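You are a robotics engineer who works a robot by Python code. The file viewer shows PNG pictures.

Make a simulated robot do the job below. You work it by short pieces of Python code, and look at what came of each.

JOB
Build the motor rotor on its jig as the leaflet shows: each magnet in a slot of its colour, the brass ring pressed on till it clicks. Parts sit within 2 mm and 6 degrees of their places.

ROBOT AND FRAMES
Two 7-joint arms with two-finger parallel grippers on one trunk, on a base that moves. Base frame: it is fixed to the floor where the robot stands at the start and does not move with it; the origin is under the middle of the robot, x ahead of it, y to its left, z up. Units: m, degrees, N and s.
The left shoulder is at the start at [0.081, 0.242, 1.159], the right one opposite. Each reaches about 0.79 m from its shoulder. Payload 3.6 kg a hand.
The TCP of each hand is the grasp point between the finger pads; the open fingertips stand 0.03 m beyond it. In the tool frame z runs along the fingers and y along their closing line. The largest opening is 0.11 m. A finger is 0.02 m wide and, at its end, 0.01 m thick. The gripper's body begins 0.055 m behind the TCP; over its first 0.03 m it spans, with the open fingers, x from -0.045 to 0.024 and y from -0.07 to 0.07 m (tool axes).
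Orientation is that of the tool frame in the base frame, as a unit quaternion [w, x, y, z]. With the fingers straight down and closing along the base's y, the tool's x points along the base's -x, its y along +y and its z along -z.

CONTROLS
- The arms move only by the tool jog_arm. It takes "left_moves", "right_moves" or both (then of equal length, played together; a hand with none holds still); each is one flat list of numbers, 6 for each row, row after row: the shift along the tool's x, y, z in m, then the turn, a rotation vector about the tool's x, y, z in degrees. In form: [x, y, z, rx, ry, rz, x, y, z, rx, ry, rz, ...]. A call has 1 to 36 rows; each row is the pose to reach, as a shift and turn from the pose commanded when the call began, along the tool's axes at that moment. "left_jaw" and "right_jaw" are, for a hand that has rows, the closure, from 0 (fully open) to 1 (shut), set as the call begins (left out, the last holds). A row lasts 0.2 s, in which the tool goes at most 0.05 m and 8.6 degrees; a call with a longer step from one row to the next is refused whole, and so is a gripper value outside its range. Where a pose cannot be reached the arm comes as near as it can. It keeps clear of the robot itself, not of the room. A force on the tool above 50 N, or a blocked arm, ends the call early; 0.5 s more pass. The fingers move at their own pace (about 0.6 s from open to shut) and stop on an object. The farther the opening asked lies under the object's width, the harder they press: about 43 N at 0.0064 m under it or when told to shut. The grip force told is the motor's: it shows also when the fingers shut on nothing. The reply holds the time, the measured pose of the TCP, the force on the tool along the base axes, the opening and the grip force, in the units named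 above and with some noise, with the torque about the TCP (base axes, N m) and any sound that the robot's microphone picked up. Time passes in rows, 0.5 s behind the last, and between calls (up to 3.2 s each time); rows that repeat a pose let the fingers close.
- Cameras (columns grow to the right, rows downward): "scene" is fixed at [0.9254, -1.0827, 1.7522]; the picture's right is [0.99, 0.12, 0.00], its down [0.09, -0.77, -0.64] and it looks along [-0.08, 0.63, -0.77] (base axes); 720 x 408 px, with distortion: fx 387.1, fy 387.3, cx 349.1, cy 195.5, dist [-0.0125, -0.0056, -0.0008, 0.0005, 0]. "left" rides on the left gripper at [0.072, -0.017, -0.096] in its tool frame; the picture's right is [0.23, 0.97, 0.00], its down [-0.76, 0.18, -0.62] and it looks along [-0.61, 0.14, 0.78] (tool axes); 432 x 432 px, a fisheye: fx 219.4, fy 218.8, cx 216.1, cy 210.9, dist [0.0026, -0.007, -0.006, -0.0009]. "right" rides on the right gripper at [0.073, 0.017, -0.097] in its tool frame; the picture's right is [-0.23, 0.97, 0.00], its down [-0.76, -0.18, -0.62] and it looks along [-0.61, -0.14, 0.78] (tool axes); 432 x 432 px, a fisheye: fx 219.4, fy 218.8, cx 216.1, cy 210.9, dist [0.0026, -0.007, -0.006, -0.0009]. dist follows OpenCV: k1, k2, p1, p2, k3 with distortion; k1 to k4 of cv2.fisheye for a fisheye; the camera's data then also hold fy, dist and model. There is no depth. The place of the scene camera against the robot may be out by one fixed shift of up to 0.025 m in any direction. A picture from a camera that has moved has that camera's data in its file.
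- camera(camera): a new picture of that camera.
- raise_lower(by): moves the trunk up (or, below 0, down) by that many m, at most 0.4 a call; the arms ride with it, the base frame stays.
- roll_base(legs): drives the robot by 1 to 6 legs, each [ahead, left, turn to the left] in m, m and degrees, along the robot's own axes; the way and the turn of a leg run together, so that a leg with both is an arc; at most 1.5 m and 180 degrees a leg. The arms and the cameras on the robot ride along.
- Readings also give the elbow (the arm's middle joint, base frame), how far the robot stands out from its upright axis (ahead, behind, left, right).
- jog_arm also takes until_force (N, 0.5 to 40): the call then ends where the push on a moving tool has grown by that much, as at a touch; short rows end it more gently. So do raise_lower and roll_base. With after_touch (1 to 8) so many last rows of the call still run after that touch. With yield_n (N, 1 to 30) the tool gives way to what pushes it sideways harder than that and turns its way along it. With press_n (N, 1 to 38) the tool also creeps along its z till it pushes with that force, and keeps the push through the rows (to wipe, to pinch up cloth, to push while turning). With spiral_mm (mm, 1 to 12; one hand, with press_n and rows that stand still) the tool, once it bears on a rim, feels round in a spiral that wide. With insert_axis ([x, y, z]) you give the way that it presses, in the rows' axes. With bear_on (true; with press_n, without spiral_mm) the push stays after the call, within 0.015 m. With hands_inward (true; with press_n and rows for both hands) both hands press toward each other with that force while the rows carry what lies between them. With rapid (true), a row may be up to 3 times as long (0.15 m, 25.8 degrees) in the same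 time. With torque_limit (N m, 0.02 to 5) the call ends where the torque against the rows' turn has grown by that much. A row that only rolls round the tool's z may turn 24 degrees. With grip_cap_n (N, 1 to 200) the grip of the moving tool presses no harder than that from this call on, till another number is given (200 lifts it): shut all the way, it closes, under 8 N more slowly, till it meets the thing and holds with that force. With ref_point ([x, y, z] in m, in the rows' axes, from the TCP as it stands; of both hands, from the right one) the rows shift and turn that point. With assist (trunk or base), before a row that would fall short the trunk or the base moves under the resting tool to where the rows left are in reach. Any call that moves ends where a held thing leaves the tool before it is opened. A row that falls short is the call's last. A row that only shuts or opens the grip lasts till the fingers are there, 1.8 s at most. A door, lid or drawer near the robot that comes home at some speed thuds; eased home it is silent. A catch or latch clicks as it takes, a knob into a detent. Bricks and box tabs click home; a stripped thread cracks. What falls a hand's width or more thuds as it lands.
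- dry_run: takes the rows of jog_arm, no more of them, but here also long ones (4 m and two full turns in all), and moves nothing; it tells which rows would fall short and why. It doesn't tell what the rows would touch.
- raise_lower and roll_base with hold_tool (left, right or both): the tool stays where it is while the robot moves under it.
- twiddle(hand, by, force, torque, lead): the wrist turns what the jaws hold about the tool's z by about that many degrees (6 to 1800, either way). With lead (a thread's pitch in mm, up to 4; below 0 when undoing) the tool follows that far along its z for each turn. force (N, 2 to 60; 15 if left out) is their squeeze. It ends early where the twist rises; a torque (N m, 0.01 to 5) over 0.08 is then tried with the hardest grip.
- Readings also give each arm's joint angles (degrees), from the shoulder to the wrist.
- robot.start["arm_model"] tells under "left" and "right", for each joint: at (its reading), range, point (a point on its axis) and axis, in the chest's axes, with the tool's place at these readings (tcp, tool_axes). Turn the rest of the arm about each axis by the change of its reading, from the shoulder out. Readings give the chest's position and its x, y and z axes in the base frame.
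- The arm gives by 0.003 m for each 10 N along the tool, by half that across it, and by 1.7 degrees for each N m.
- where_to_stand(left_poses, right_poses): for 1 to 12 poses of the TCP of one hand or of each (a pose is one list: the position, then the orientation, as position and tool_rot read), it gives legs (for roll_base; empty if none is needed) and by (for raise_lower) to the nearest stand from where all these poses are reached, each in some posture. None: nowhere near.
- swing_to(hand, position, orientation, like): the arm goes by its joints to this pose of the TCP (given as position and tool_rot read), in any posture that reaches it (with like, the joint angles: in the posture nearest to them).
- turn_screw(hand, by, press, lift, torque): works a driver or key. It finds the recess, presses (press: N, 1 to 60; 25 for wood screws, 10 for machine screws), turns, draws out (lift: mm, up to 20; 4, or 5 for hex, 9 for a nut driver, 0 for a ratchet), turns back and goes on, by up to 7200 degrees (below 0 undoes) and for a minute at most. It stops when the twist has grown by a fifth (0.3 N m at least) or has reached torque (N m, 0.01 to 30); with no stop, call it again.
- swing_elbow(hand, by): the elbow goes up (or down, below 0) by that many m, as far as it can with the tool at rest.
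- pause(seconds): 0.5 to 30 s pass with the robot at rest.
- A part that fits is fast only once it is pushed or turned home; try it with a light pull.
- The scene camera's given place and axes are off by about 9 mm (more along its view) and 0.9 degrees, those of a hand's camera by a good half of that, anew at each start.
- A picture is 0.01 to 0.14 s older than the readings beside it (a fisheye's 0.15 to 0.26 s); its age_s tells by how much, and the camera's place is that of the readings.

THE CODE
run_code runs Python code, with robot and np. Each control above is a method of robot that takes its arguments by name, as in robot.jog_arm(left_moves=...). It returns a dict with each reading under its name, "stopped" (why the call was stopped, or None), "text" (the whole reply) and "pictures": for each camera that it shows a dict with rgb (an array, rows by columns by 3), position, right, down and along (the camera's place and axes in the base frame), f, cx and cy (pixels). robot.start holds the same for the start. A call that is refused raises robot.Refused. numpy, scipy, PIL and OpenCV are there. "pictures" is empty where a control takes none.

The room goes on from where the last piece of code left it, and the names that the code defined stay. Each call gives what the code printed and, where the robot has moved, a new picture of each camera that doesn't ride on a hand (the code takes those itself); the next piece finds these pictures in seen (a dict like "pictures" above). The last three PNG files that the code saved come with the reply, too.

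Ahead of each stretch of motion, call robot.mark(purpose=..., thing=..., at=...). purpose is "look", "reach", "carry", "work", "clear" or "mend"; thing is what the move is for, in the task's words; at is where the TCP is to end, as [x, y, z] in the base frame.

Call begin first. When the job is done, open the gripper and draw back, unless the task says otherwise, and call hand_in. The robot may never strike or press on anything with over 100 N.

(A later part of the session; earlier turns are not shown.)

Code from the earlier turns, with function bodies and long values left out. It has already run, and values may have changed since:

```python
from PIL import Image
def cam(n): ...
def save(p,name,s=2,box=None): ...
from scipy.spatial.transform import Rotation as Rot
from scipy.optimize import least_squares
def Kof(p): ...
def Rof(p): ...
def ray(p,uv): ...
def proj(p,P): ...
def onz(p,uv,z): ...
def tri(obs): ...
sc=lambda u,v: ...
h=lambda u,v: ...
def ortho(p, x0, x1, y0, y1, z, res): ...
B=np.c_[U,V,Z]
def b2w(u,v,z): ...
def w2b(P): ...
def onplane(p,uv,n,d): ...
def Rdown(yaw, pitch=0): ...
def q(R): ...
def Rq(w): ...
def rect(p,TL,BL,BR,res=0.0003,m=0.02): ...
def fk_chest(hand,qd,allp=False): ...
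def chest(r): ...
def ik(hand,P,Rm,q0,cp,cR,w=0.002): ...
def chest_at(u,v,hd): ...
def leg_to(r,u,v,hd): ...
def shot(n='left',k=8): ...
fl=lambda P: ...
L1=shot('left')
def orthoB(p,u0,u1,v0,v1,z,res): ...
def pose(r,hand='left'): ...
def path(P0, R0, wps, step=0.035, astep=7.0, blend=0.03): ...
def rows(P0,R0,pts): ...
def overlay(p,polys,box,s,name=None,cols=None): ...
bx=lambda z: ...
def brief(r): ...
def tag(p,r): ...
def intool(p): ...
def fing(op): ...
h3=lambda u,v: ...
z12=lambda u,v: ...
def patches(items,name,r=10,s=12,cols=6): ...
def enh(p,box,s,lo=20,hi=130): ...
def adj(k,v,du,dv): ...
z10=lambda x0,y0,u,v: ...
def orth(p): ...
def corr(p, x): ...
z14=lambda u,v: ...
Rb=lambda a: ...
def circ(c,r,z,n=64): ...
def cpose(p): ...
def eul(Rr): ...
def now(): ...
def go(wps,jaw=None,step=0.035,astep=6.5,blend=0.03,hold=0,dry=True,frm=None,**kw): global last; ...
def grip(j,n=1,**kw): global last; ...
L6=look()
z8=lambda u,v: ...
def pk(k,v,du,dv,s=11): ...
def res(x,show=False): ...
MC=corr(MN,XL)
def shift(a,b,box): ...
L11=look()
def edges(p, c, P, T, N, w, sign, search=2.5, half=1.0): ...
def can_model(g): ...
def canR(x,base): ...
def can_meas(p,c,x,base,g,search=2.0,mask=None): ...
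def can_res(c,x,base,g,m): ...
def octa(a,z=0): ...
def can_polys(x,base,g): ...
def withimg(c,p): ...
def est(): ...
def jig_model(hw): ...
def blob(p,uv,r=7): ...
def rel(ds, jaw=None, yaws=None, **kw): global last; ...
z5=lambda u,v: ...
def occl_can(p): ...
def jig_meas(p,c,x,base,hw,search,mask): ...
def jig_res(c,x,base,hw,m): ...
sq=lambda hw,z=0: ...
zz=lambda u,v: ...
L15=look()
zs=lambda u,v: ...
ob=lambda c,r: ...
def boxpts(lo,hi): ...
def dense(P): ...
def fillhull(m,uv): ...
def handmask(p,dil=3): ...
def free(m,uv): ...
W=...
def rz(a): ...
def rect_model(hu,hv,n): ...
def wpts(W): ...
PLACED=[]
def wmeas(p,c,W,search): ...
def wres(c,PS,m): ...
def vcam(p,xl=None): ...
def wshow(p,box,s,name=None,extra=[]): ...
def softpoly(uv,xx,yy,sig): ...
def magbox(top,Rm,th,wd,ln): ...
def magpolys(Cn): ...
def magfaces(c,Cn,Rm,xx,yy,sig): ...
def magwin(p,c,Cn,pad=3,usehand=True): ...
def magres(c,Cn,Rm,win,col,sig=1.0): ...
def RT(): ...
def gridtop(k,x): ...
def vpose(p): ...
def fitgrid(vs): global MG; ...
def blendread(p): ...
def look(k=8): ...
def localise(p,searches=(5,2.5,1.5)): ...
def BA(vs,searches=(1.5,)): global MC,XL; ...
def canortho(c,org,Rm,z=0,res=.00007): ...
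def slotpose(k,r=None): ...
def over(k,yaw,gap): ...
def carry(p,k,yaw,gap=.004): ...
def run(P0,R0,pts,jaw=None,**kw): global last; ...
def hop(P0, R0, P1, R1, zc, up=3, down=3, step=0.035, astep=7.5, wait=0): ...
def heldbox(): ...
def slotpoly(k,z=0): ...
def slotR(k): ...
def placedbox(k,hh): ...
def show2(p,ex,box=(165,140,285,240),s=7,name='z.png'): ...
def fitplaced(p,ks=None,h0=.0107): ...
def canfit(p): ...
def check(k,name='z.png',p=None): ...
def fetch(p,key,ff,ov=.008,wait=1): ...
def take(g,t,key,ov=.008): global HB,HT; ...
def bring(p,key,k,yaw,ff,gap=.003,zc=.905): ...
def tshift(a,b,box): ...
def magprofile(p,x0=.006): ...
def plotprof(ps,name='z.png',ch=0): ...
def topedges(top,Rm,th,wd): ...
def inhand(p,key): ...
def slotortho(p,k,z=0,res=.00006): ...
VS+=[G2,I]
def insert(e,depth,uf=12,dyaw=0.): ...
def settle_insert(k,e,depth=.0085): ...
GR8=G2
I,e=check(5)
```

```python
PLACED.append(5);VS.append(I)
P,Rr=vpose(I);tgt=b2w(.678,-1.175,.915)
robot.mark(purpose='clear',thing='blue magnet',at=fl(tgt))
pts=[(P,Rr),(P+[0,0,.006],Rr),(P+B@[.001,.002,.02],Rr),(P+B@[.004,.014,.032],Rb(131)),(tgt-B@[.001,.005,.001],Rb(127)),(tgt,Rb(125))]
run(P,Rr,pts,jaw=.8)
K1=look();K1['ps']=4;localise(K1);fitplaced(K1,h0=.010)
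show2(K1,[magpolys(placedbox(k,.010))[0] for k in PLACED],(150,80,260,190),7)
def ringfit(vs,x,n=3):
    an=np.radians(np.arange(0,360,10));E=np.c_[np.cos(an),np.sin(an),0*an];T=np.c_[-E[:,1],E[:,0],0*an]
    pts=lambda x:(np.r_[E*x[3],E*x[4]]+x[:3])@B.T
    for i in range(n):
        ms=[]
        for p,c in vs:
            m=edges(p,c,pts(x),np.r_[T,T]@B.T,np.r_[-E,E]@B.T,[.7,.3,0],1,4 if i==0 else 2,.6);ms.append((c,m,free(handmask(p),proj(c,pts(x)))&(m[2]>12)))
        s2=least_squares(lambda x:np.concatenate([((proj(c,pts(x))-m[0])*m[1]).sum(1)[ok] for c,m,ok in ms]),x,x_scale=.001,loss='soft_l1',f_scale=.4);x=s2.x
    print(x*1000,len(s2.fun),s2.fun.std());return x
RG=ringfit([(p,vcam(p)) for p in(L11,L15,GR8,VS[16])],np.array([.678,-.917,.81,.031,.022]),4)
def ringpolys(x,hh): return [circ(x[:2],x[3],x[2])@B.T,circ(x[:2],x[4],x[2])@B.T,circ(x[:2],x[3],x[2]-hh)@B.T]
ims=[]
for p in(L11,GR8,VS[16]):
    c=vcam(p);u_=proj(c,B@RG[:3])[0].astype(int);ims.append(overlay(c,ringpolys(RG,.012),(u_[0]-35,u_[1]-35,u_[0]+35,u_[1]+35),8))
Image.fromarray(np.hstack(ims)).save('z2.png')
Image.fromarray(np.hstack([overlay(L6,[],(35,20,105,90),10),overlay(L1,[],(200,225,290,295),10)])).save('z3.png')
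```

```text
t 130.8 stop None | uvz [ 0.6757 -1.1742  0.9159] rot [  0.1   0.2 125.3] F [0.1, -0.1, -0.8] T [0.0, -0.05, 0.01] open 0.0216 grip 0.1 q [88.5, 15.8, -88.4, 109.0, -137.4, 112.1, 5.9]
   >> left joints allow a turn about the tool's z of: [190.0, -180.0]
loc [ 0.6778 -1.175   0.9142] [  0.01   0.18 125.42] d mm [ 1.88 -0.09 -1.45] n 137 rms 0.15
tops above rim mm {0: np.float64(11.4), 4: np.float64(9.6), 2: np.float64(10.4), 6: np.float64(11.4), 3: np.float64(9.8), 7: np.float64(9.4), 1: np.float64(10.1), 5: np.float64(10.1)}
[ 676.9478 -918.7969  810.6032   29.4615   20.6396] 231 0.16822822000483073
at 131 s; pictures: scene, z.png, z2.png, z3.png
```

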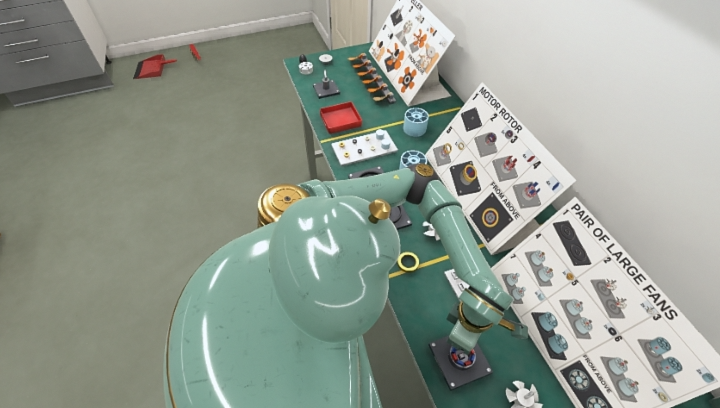

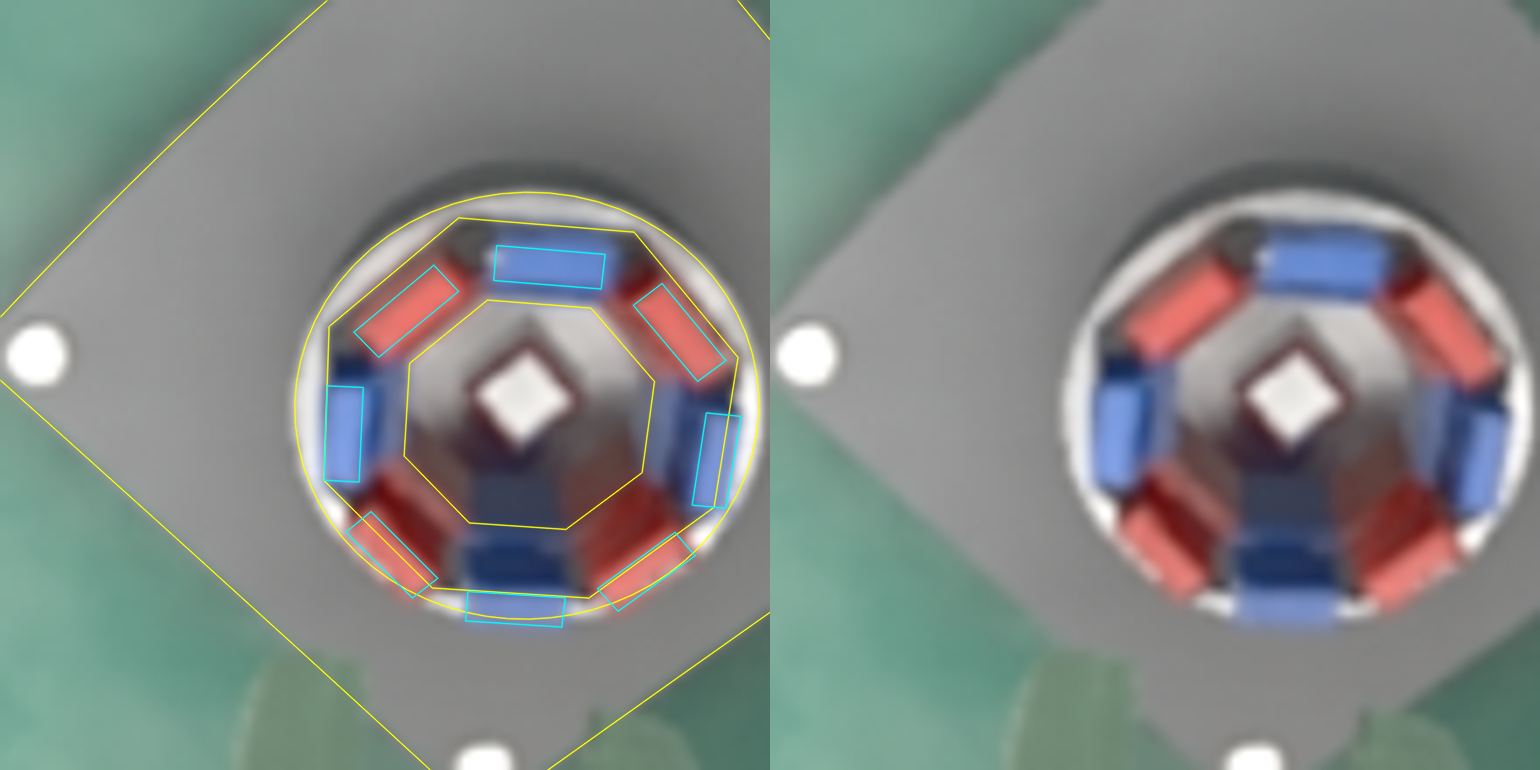

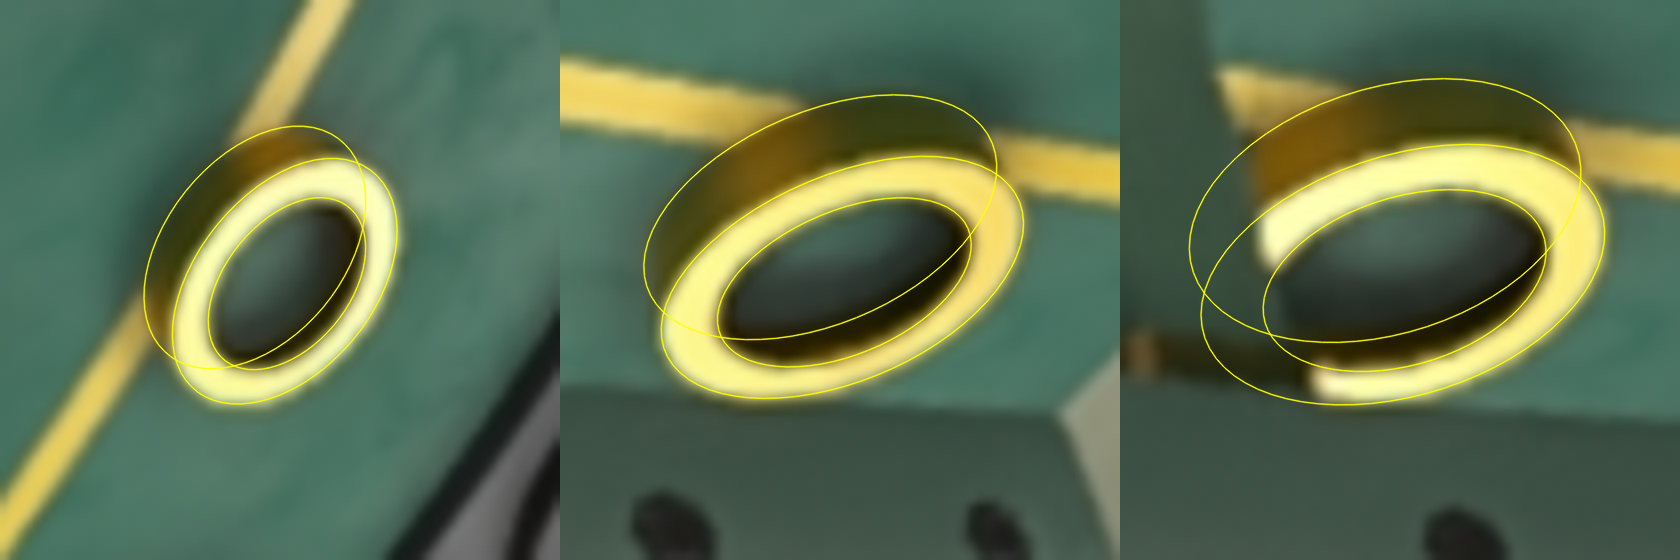

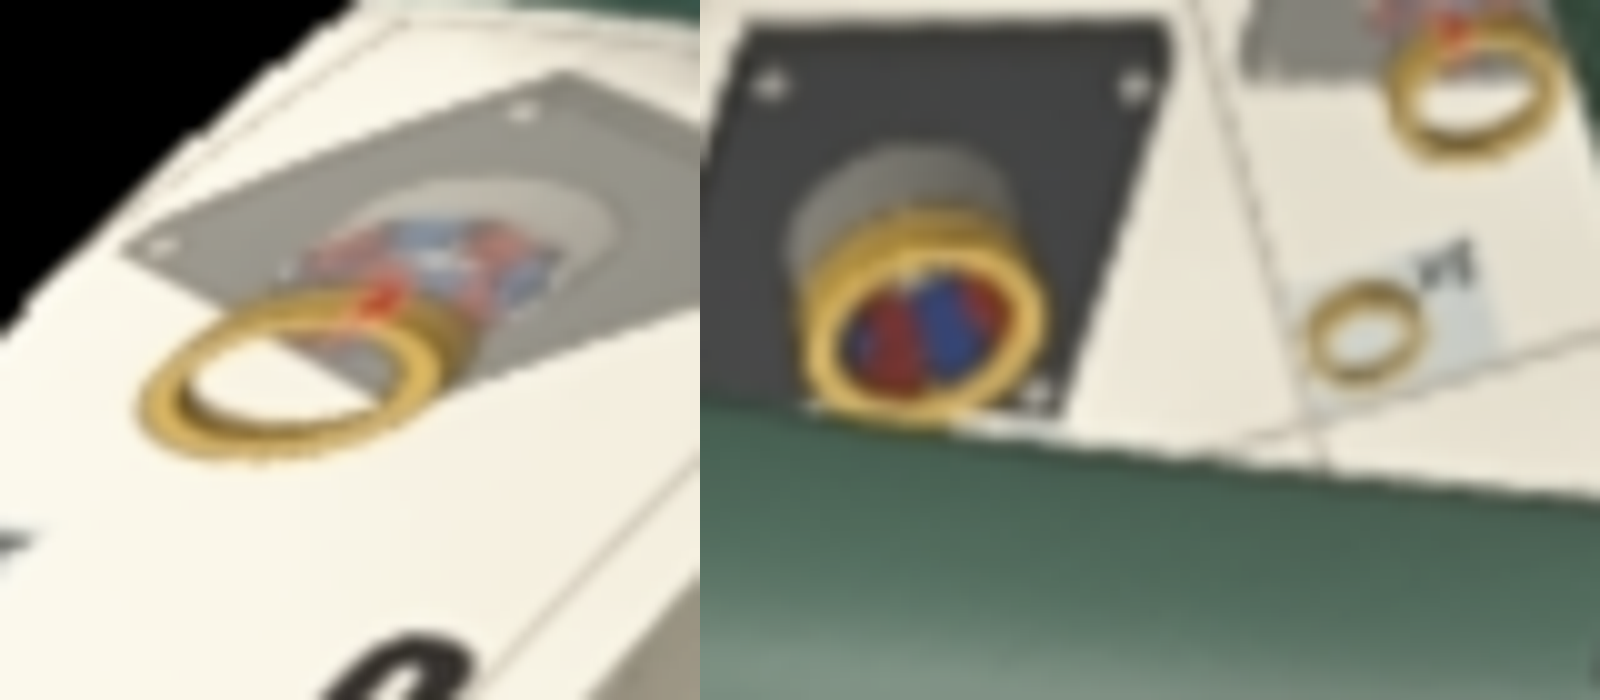

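```python
P,Rr=vpose(K1);P=P+[0,0,.001];tgt=b2w(RG[0]+.0015,RG[1]-.001,.836)
robot.mark(purpose='reach',thing='brass ring',at=fl(b2w(RG[0],RG[1],.833)))
pts=path(P,Rr,[(b2w(RG[0]+.0015,RG[1]-.003,.912),Rb(125)),(tgt+[0,0,.006],Rb(125))],step=.036,blend=.05)+[(tgt+[0,0,.001],Rb(125)),(tgt,Rb(125))]
run(P,Rr,pts,jaw=.24)
Q1=look();Q1['ps']=3;localise(Q1)
def ringtool(p,x,Ro=None,Ri=None,n=3,tilt=False):
    an=np.radians(np.arange(0,360,6));E=np.c_[np.cos(an),np.sin(an),0*an];T=np.c_[-E[:,1],E[:,0],0*an];c=MC
    Ro=Ro or RG[3];Ri=Ri or RG[4]
    pts=lambda x:Rot.from_rotvec([x[4],x[5],0]).apply(np.r_[E*(Ro+x[3]),E*(Ri-x[3])])+x[:3]
    x=np.r_[x[:3],0,0,0];q_=dict(p);q_['held']=None
    for i in range(n):
        m=edges(p,c,pts(x),np.r_[T,T],np.r_[-E,E],[.7,.3,0],1,5 if i==0 else 2,.6);ok=free(handmask(q_,1),proj(c,pts(x)))&(m[2]>8)
        s2=least_squares(lambda x:np.r_[((proj(c,pts(x))-m[0])*m[1]).sum(1)[ok],x[4:]*(0.1 if tilt else 300)],x,x_scale=.001,loss='soft_l1',f_scale=.4);x=s2.x
    print('ring top in tool',x[:4]*1000,'tilt',np.degrees(x[4:]),ok.sum(),round(s2.fun.std(),2));return x
P,Rr=vpose(Q1);pr=Rr.inv().apply(B@RG[:3]-P);print('predicted',pr*1000);x=ringtool(Q1,pr)
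_=overlay(withimg(MC,Q1),[circ(x[:2],RG[3],x[2]),circ(x[:2],RG[4],x[2]),circ(x[:2],RG[3],x[2]+.012)],(130,110,310,260),7,'z.png')
```

```text
t 133.9 stop None | uvz [ 0.6783 -0.9177  0.8343] rot [  0.3  -0.2 125. ] F [0.2, -0.5, -0.5] T [0.0, -0.01, 0.0] open 0.084 grip 0.1 q [77.7, 62.5, -92.5, 124.9, -139.2, 93.6, -14.0]
   >> left joints allow a turn about the tool's z of: [180.0, -210.0]
loc [ 0.6777 -0.9184  0.8343] [  0.28  -0.21 124.97] d mm [ 0.07 -0.05 -0.  ] n 9 rms 0.02
predicted [ 0.0002  0.7881 23.671 ]
ring top in tool [-0.0559  0.3163 24.3742 -0.3883] tilt [0.009  0.0221] 119 0.22
at 134 s; pictures: scene, z.png
```

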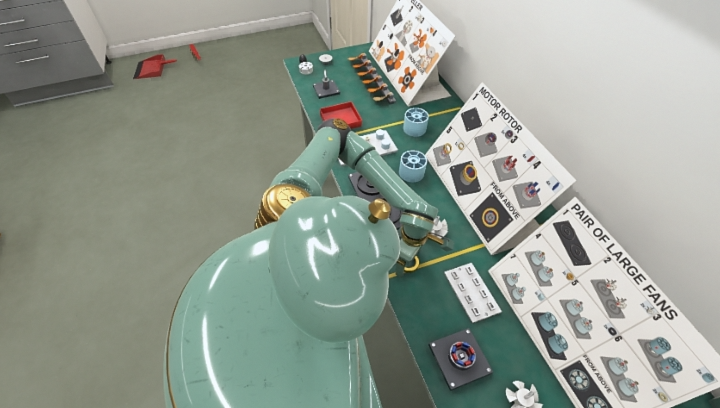

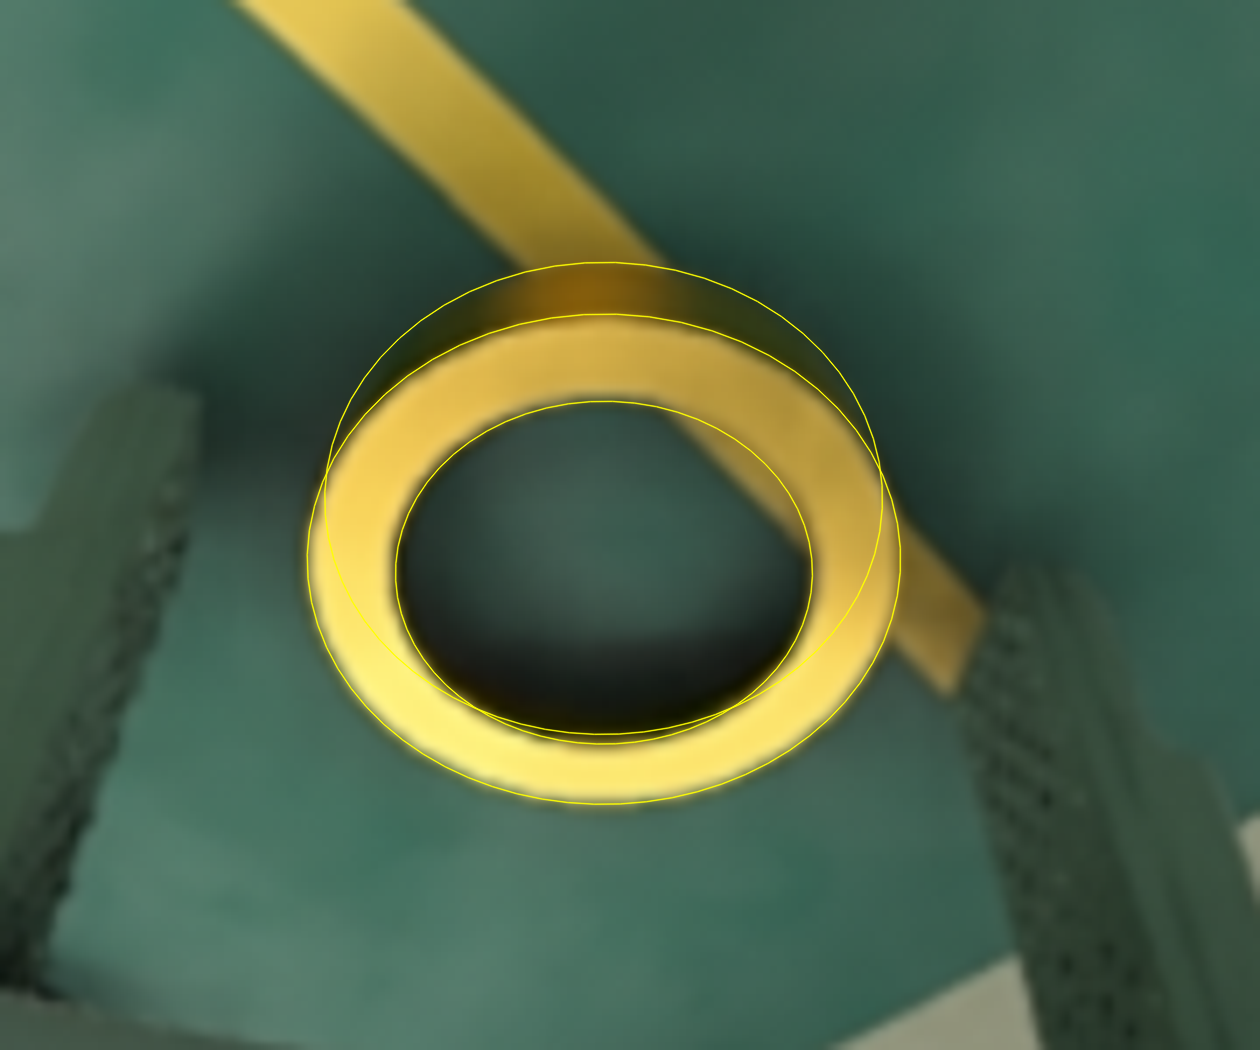

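```python
rel([(0,0,-.0023)],until_force=4)
grip(1.0)
Q2=look();x=ringtool(Q2,x[:3]-[0,0,.002]);RX=x.copy();print(w2b(Q2['tcp']))
_=overlay(withimg(MC,Q2),[circ(x[:2],RG[3],x[2]),circ(x[:2],RG[4],x[2]),circ(x[:2],RG[3],x[2]+.012)],(130,110,310,260),6,'z.png')
```

```text
t 134.6 stop None | uvz [ 0.6779 -0.9176  0.8313] rot [  0.3  -0.2 125. ] F [0.5, -0.2, 0.0] T [0.02, -0.05, 0.03] open 0.084 grip 0.0 q [77.4, 62.3, -92.6, 124.8, -139.5, 93.3, -13.7]
   >> left joints allow a turn about the tool's z of: [180.0, -210.0]
t 135.7 stop None | uvz [ 0.6777 -0.9173  0.8317] rot [  0.3  -0.2 125. ] F [-2.2, 0.1, 1.6] T [0.02, -0.06, -0.02] open 0.0564 grip 43.2 q [77.4, 62.4, -92.6, 124.7, -139.4, 93.4, -13.8]
   >> left joints allow a turn about the tool's z of: [180.0, -210.0]
ring top in tool [-0.9082  0.1126 21.7311 -0.433 ] tilt [ 0.0124 -0.0008] 102 0.19
[ 0.6775 -0.9183  0.8318]
at 136 s; pictures: scene, z.png
```

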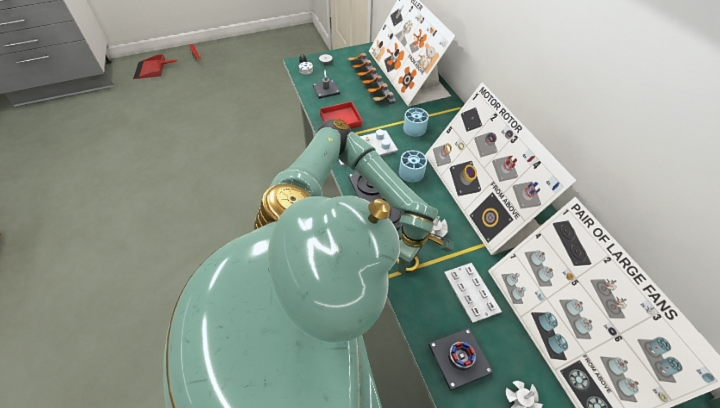

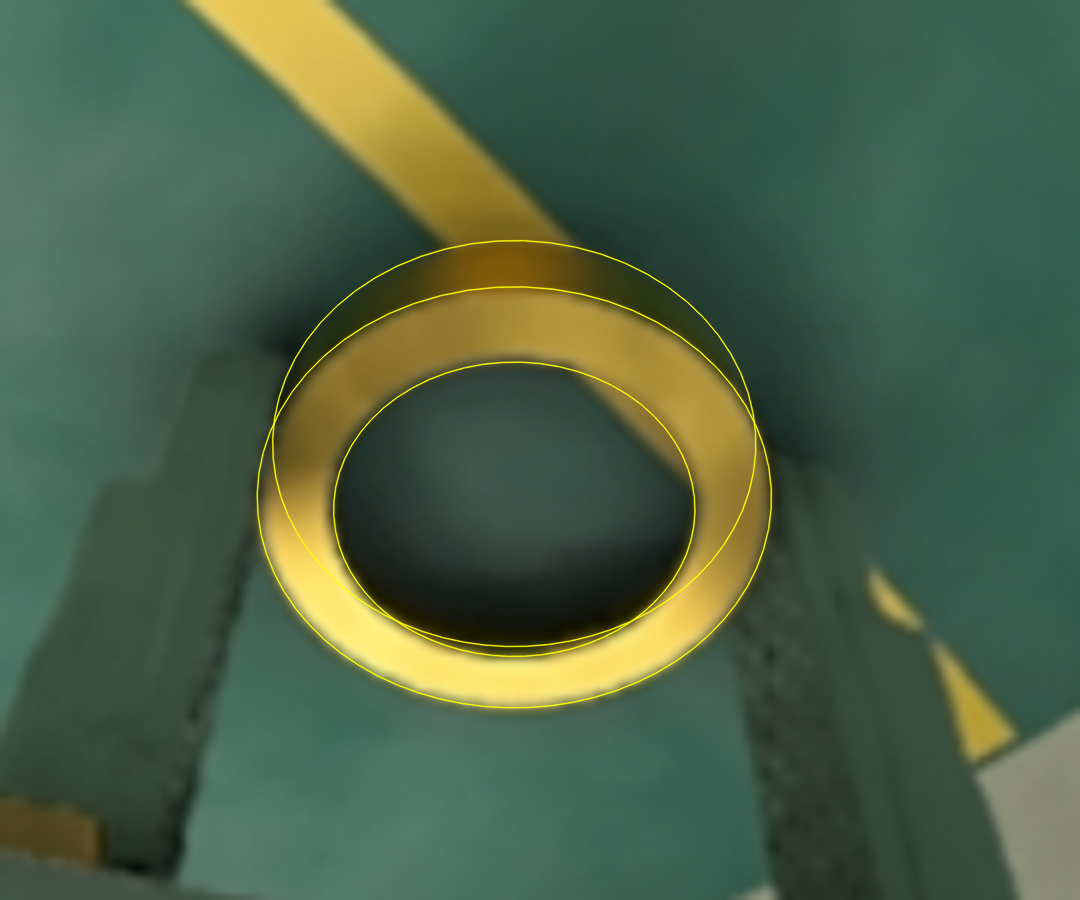

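```python
RB_=np.array([-.0006,.0001,.0333])
P,Rr=Q2['tcp'],Q2['R'];Rt=Rb(125)
Pt=b2w(W['cu'],W['cv'],W['cz']+.0155)-Rt.apply(RB_)
robot.mark(purpose='carry',thing='brass ring',at=fl(Pt-[0,0,.0155]))
run(P,Rr,hop(P,Rr,Pt+B@[-.0015,.0005,0],Rt,.895,up=4,down=4,step=.03))
def ringcheck(name='z.png'):
    p=look();x=ringtool(p,RX[:3]);ringtool(p,RX[:3],tilt=True)
    p['held']=np.r_[circ(x[:2],.0298,x[2]),circ(x[:2],.0298,x[2]+.012)];p['ps']=2;localise(p);P,Rr=vpose(p)
    e=np.array([W['cu'],W['cv'],W['cz']])-w2b(P+Rr.apply(RB_+x[:3]-RX[:3]));print('can rim - ring bottom mm',e*1000,'in tool',Rr.inv().apply(B@e)*1000)
    show2(p,[magpolys(placedbox(k,.010))[0] for k in PLACED],(160,120,272,235),7,name);return p,e
Q3,e=ringcheck()
```

```text
t 139.6 stop None | uvz [ 0.6833 -1.1937  0.884 ] rot [ -0.1   0.2 125.1] F [0.2, 0.1, -0.8] T [0.02, 0.01, 0.02] open 0.0564 grip 42.7 q [85.1, 11.9, -90.2, 103.1, -140.3, 109.5, 5.1]
   >> left joints allow a turn about the tool's z of: [190.0, -180.0]
ring top in tool [-1.0222  0.1284 21.8026 -0.4408] tilt [0.0078 0.0206] 102 0.15
ring top in tool [-0.8177  0.0777 21.4684 -0.4313] tilt [0.0893 0.4273] 102 0.14
loc [ 0.6841 -1.1946  0.8843] [ -0.26   0.12 124.95] d mm [ 1.8  -0.68  1.05] n 101 rms 0.14
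can rim - ring bottom mm [  2.2745   0.5399 -17.9499] in tool [ 0.7908 -2.116  17.96  ]
at 140 s; pictures: scene, z.png
```

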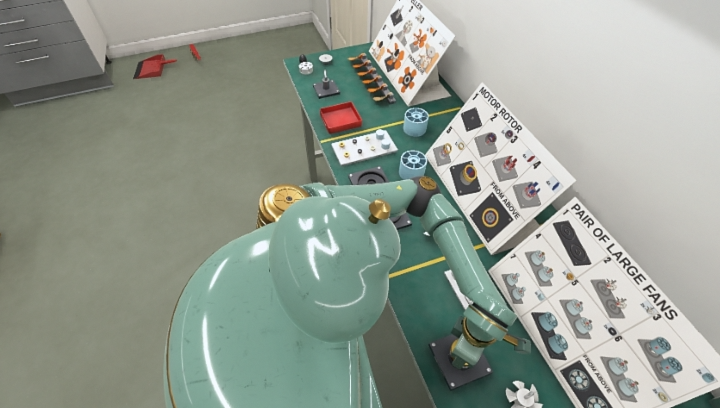

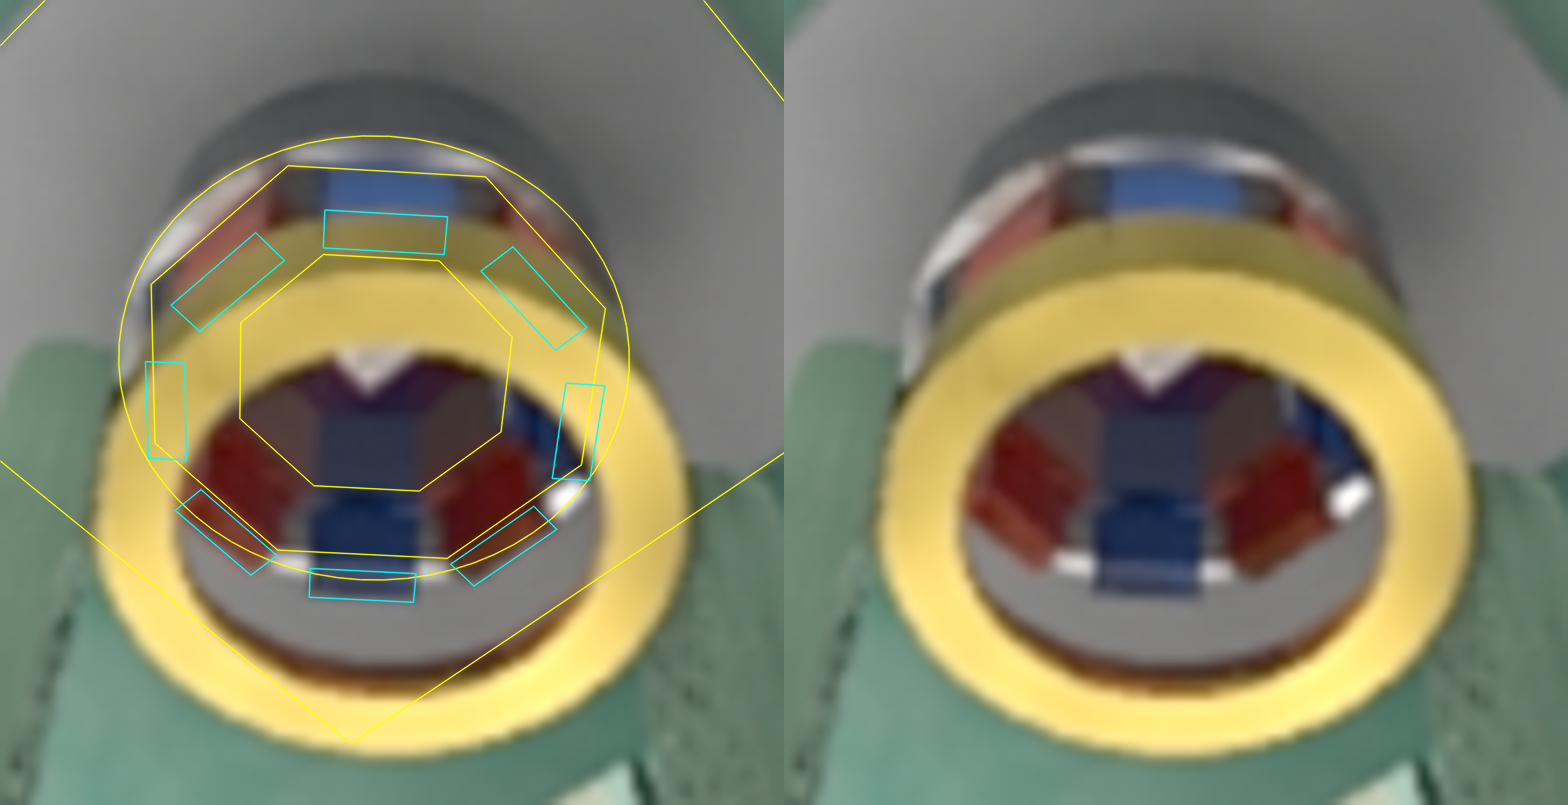

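```python
rel([(e[0]*.6,e[1]*.6,-.0025),(e[0],e[1],-.005),(e[0],e[1],-.0062)])
Q4,e=ringcheck()
```

```text
t 140.5 stop None | uvz [ 0.6864 -1.192   0.8782] rot [ -0.1   0.2 125.1] F [0.3, 0.2, -0.3] T [-0.01, 0.0, 0.03] open 0.0564 grip 42.9 q [84.6, 12.2, -90.5, 102.3, -140.4, 108.7, 4.6]
   >> left joints allow a turn about the tool's z of: [190.0, -180.0]
ring top in tool [-0.9408  0.0979 21.7157 -0.4483] tilt [0.0068 0.0154] 100 0.19
ring top in tool [-0.7678  0.0571 21.4323 -0.4413] tilt [0.0764 0.358 ] 100 0.18
loc [ 0.6875 -1.1933  0.8788] [ -0.21   0.06 124.95] d mm [ 1.74 -0.81  0.81] n 93 rms 0.14
can rim - ring bottom mm [ -1.1697  -0.7751 -12.5286] in tool [-0.0669  1.4382 12.5245]
at 141 s; pictures: scene, z.png
```

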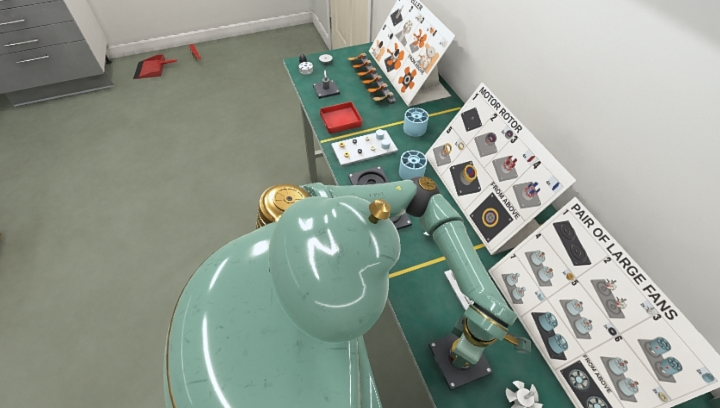

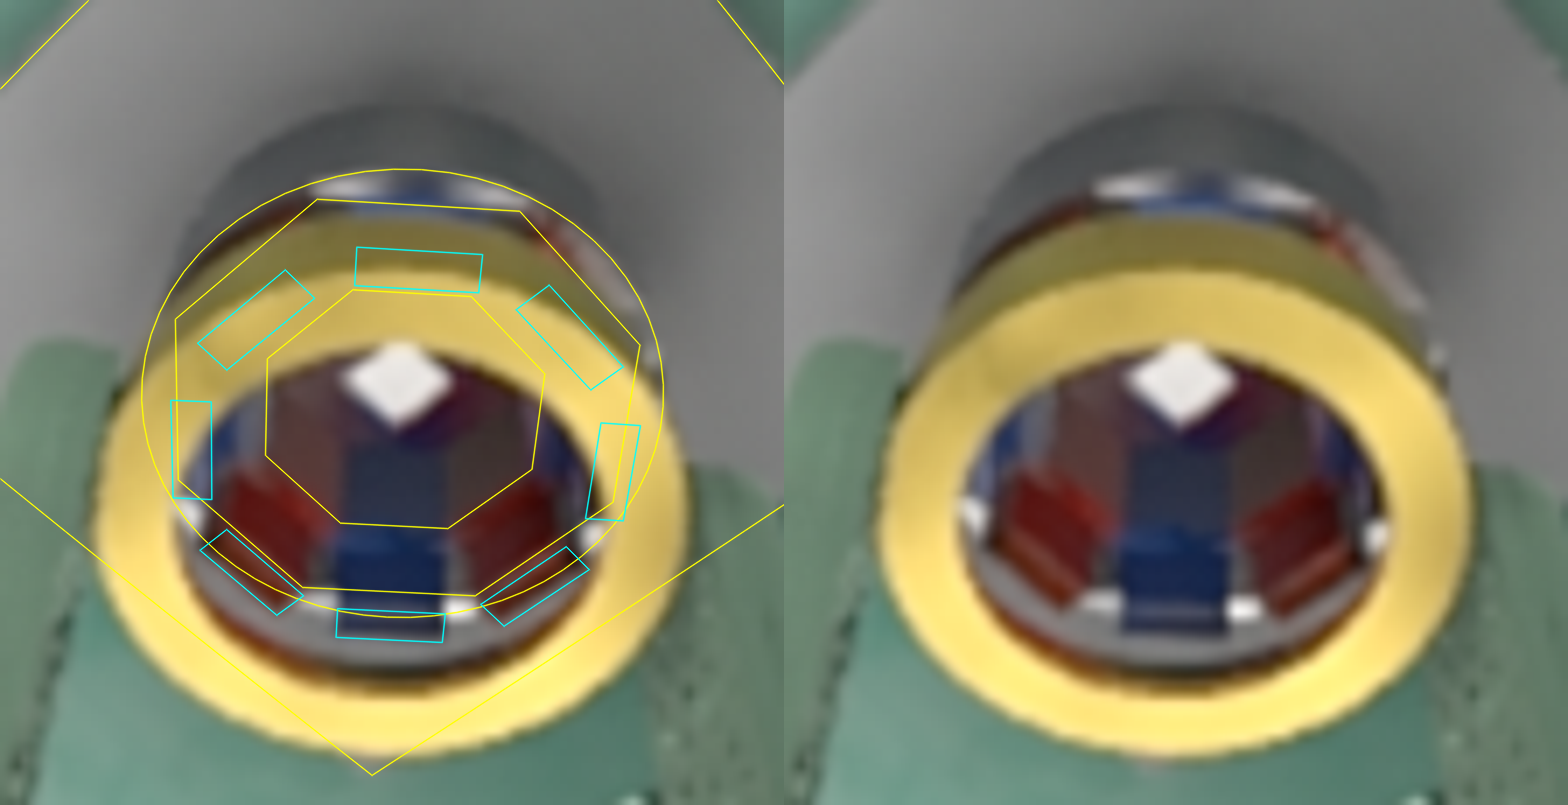

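```python
rel([(e[0]*.9,e[1]*.8,-z) for z in(.0003,.0015,.004,.0065,.009,.011,.013)],until_force=7)
Q5,e=ringcheck()
```

```text
t 142.7 stop stopped in row 7 (left hand): the force on the tool changed by as much as was asked; the commanded pose now lies on the row's line, as far along as the tool got | uvz [ 0.6846 -1.1939  0.8674] rot [ -0.1   0.2 125.1] F [-0.3, -0.1, -1.6] T [-0.06, 0.1, 0.02] open 0.0564 grip 42.7 q [83.7, 11.9, -91.1, 101.5, -140.9, 107.7, 4.8]
   >> left joints allow a turn about the tool's z of: [190.0, -180.0]
   >> heard: snap
   >> stopped in row 7 (left hand): the force on the tool changed by as much as was asked; the commanded pose now lies on the row's line, as far along as the tool got
ring top in tool [-0.7831  0.112  21.5154 -0.4171] tilt [0.0086 0.0028] 104 0.22
ring top in tool [-0.7516  0.1103 21.464  -0.4161] tilt [0.1329 0.0544] 104 0.21
loc [ 0.6871 -1.1941  0.8683] [ -0.08   0.08 124.95] d mm [2.36 0.35 0.69] n 90 rms 0.15
can rim - ring bottom mm [-0.7285  0.2274 -2.2377] in tool [-0.6078  0.4681  2.2363]
at 143 s; pictures: scene, z.png
```

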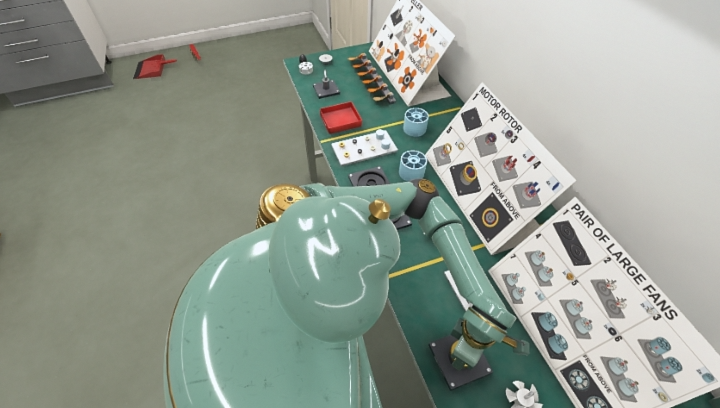

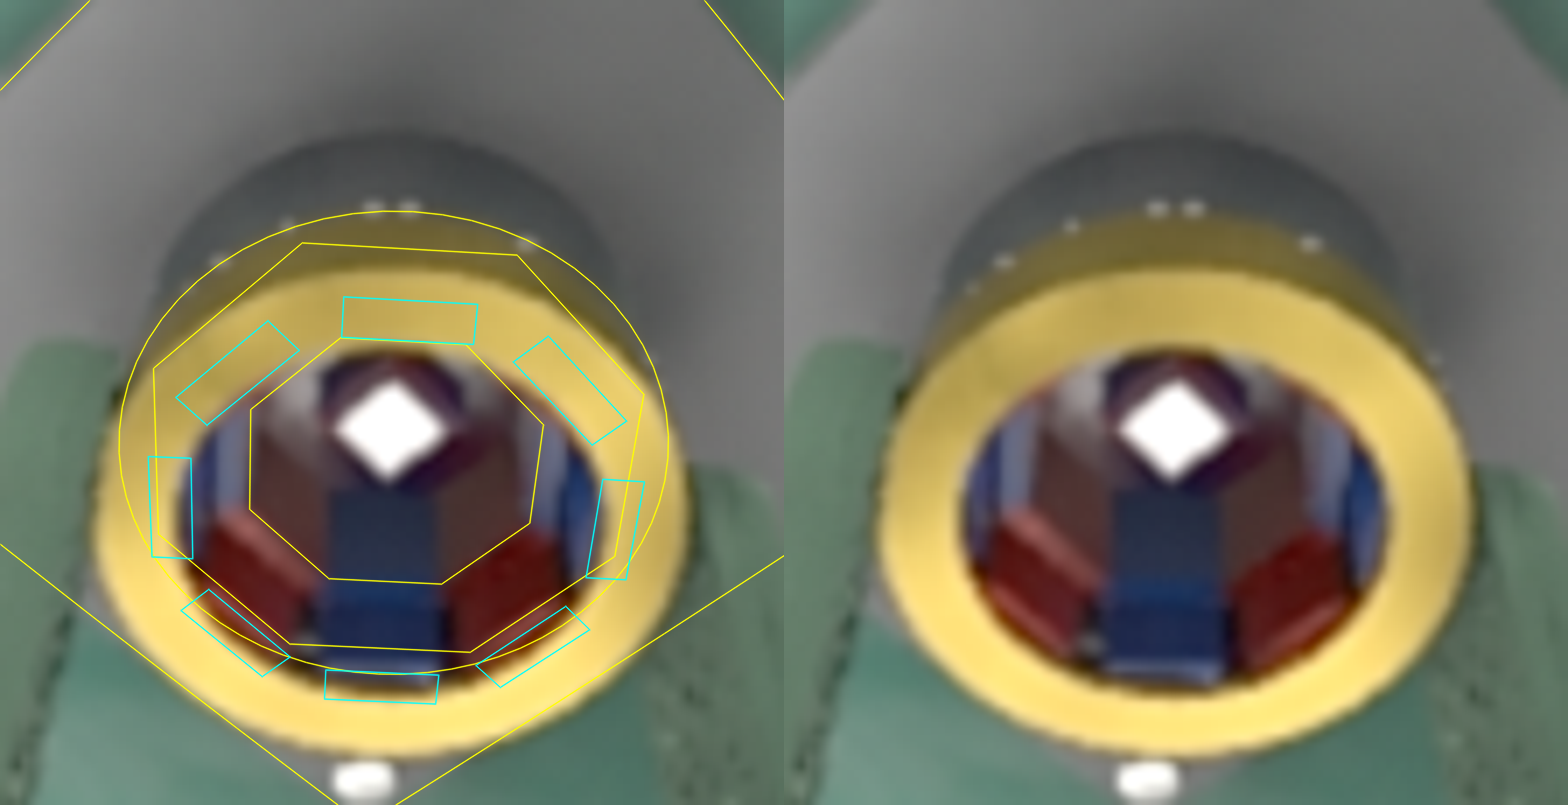

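```python
robot.mark(purpose='work',thing='brass ring',at=fl(vpose(Q5)[0]-[0,0,.002]))
rel([(0,0,0)]*3,press_n=20)
Q6,e=ringcheck()
```

```text
t 143.4 stop None | uvz [ 0.6846 -1.1939  0.8672] rot [ -0.2   0.4 125.1] F [0.0, 2.7, 19.6] T [-0.01, 0.12, 0.09] open 0.0564 grip 42.8 q [83.5, 11.9, -91.1, 101.4, -141.0, 107.5, 5.0]
   >> left joints allow a turn about the tool's z of: [190.0, -180.0]
ring top in tool [-0.7141  0.0571 21.2584 -0.3879] tilt [ 0.0181 -0.0068] 104 0.29
ring top in tool [-0.7641  0.0855 21.3463 -0.3926] tilt [ 0.2903 -0.1585] 104 0.29
loc [ 0.687 -1.194  0.868] [ -0.24   0.31 125.05] d mm [2.11 0.09 0.34] n 88 rms 0.12
can rim - ring bottom mm [-0.8415  0.2487 -2.2383] in tool [-0.7018  0.5489  2.233 ]
at 143 s; pictures: scene, z.png
```

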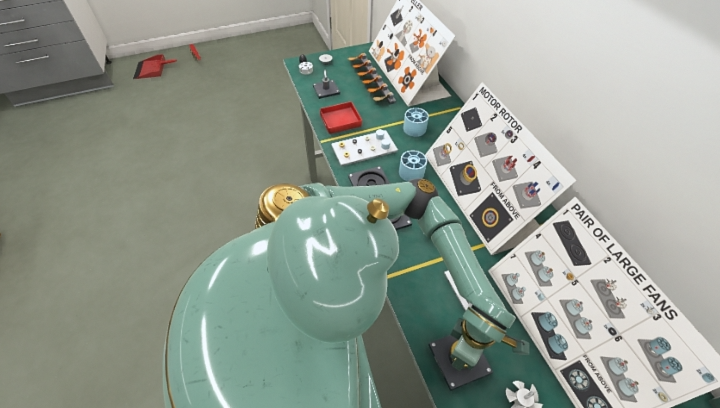

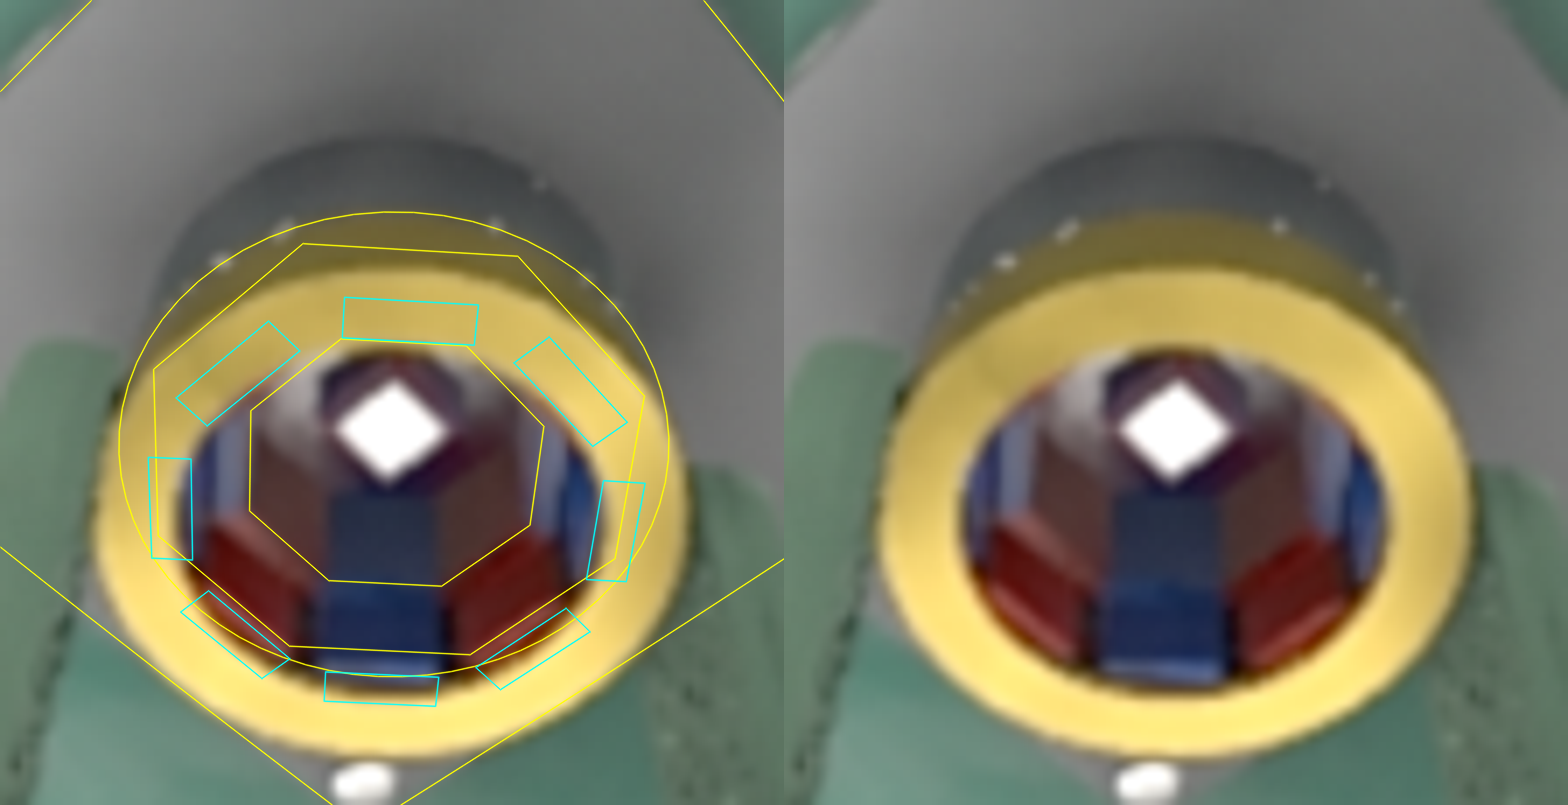

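```python
rel([(0,0,z) for z in(.003,.006,.008,.009)],until_force=28)
Q7,e=ringcheck();print('can vs hand shift px',tshift(Q6,Q7,(195,192,238,215)),' can bottom',tshift(Q6,Q7,(195,132,240,147)),' jig screw',tshift(Q6,Q7,(204,229,222,240)))
```

```text
t 144.4 stop None | uvz [ 0.6847 -1.1939  0.8672] rot [ -0.3   0.  125.1] F [-1.1, 0.0, -2.0] T [-0.04, -0.02, 0.01] open 0.0564 grip 42.3 q [83.7, 11.9, -91.2, 101.6, -140.9, 107.5, 5.0]
   >> left joints allow a turn about the tool's z of: [190.0, -180.0]
ring top in tool [-0.7412  0.0628 21.1929 -0.3947] tilt [ 0.0012 -0.0055] 104 0.31
ring top in tool [-0.7972  0.0783 21.2874 -0.3987] tilt [ 0.0241 -0.133 ] 104 0.31
loc [ 0.6871 -1.1941  0.868 ] [ -0.23   0.16 125.02] d mm [ 1.51 -0.11  0.26] n 90 rms 0.13
can rim - ring bottom mm [-0.8963  0.2892 -2.2706] in tool [-0.761   0.5734  2.266 ]
can vs hand shift px (array([0. , 0.1], dtype=float32), 0.94)  can bottom (array([0.45, 0.01], dtype=float32), 0.95)  jig screw (array([-0.05,  0.1 ], dtype=float32), 1.0)
at 144 s; pictures: scene, z.png
```

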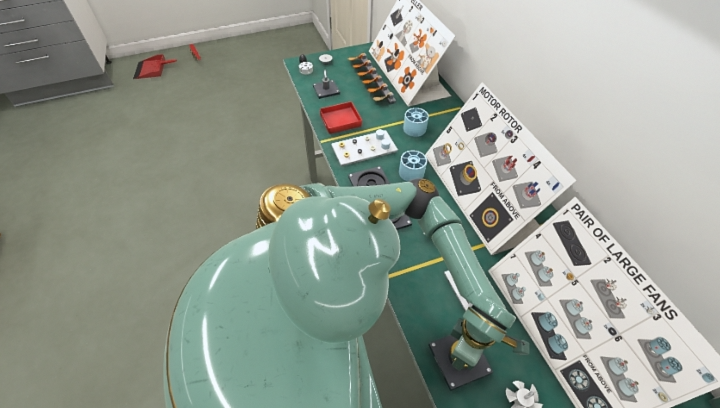

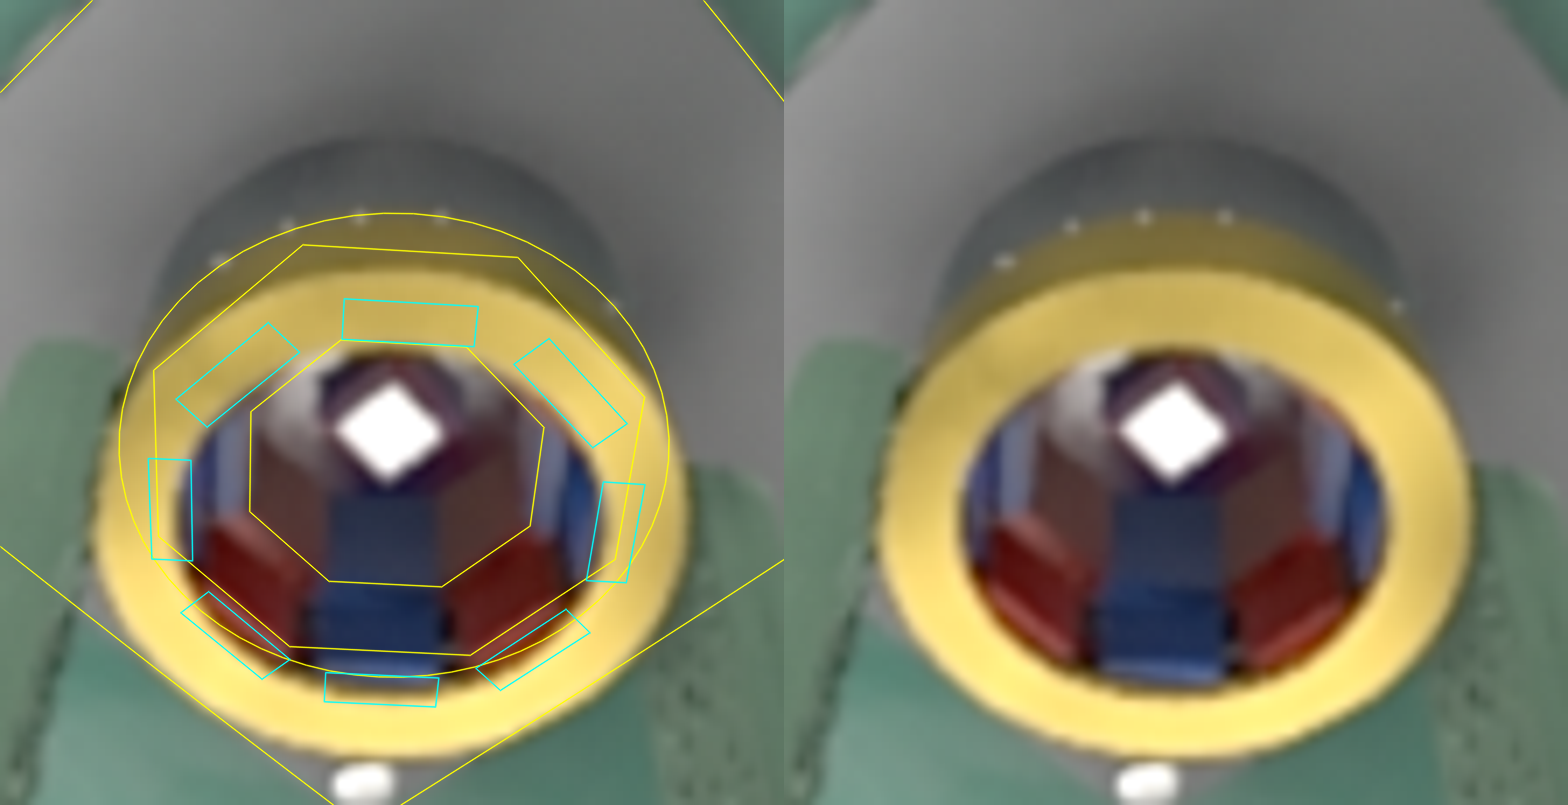

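```python
rel([(0,0,.0013),(0,0,.0025)],until_force=6)
Q8,e=ringcheck();print('inside of can',tshift(Q7,Q8,(195,192,238,215)),' can bottom',tshift(Q7,Q8,(195,132,240,147)),' jig screw',tshift(Q7,Q8,(204,229,222,240)))
```

```text
t 145.2 stop None | uvz [ 0.6861 -1.1935  0.8709] rot [ -0.2  -0.1 125. ] F [-0.9, -0.3, -3.0] T [-0.06, 0.07, 0.02] open 0.0564 grip 43.0 q [84.1, 11.9, -91.1, 101.7, -140.6, 107.8, 4.9]
   >> left joints allow a turn about the tool's z of: [190.0, -180.0]
ring top in tool [-0.7564  0.0678 21.2393 -0.4014] tilt [-0.0032 -0.0056] 103 0.32
ring top in tool [-0.818   0.0808 21.341  -0.4052] tilt [-0.051  -0.1376] 103 0.32
loc [ 0.6872 -1.1941  0.8699] [ -0.11   0.04 124.92] d mm [ 1.36  0.55 -0.29] n 87 rms 0.16
can rim - ring bottom mm [-0.9409  0.1779 -4.1502] in tool [-0.6905  0.6758  4.1482]
inside of can (array([-0.01,  0.01], dtype=float32), 0.99)  can bottom (array([-0.09, -0.19], dtype=float32), 0.93)  jig screw (array([ 0.09, -1.54], dtype=float32), 0.98)
at 145 s; pictures: scene, z.png
```

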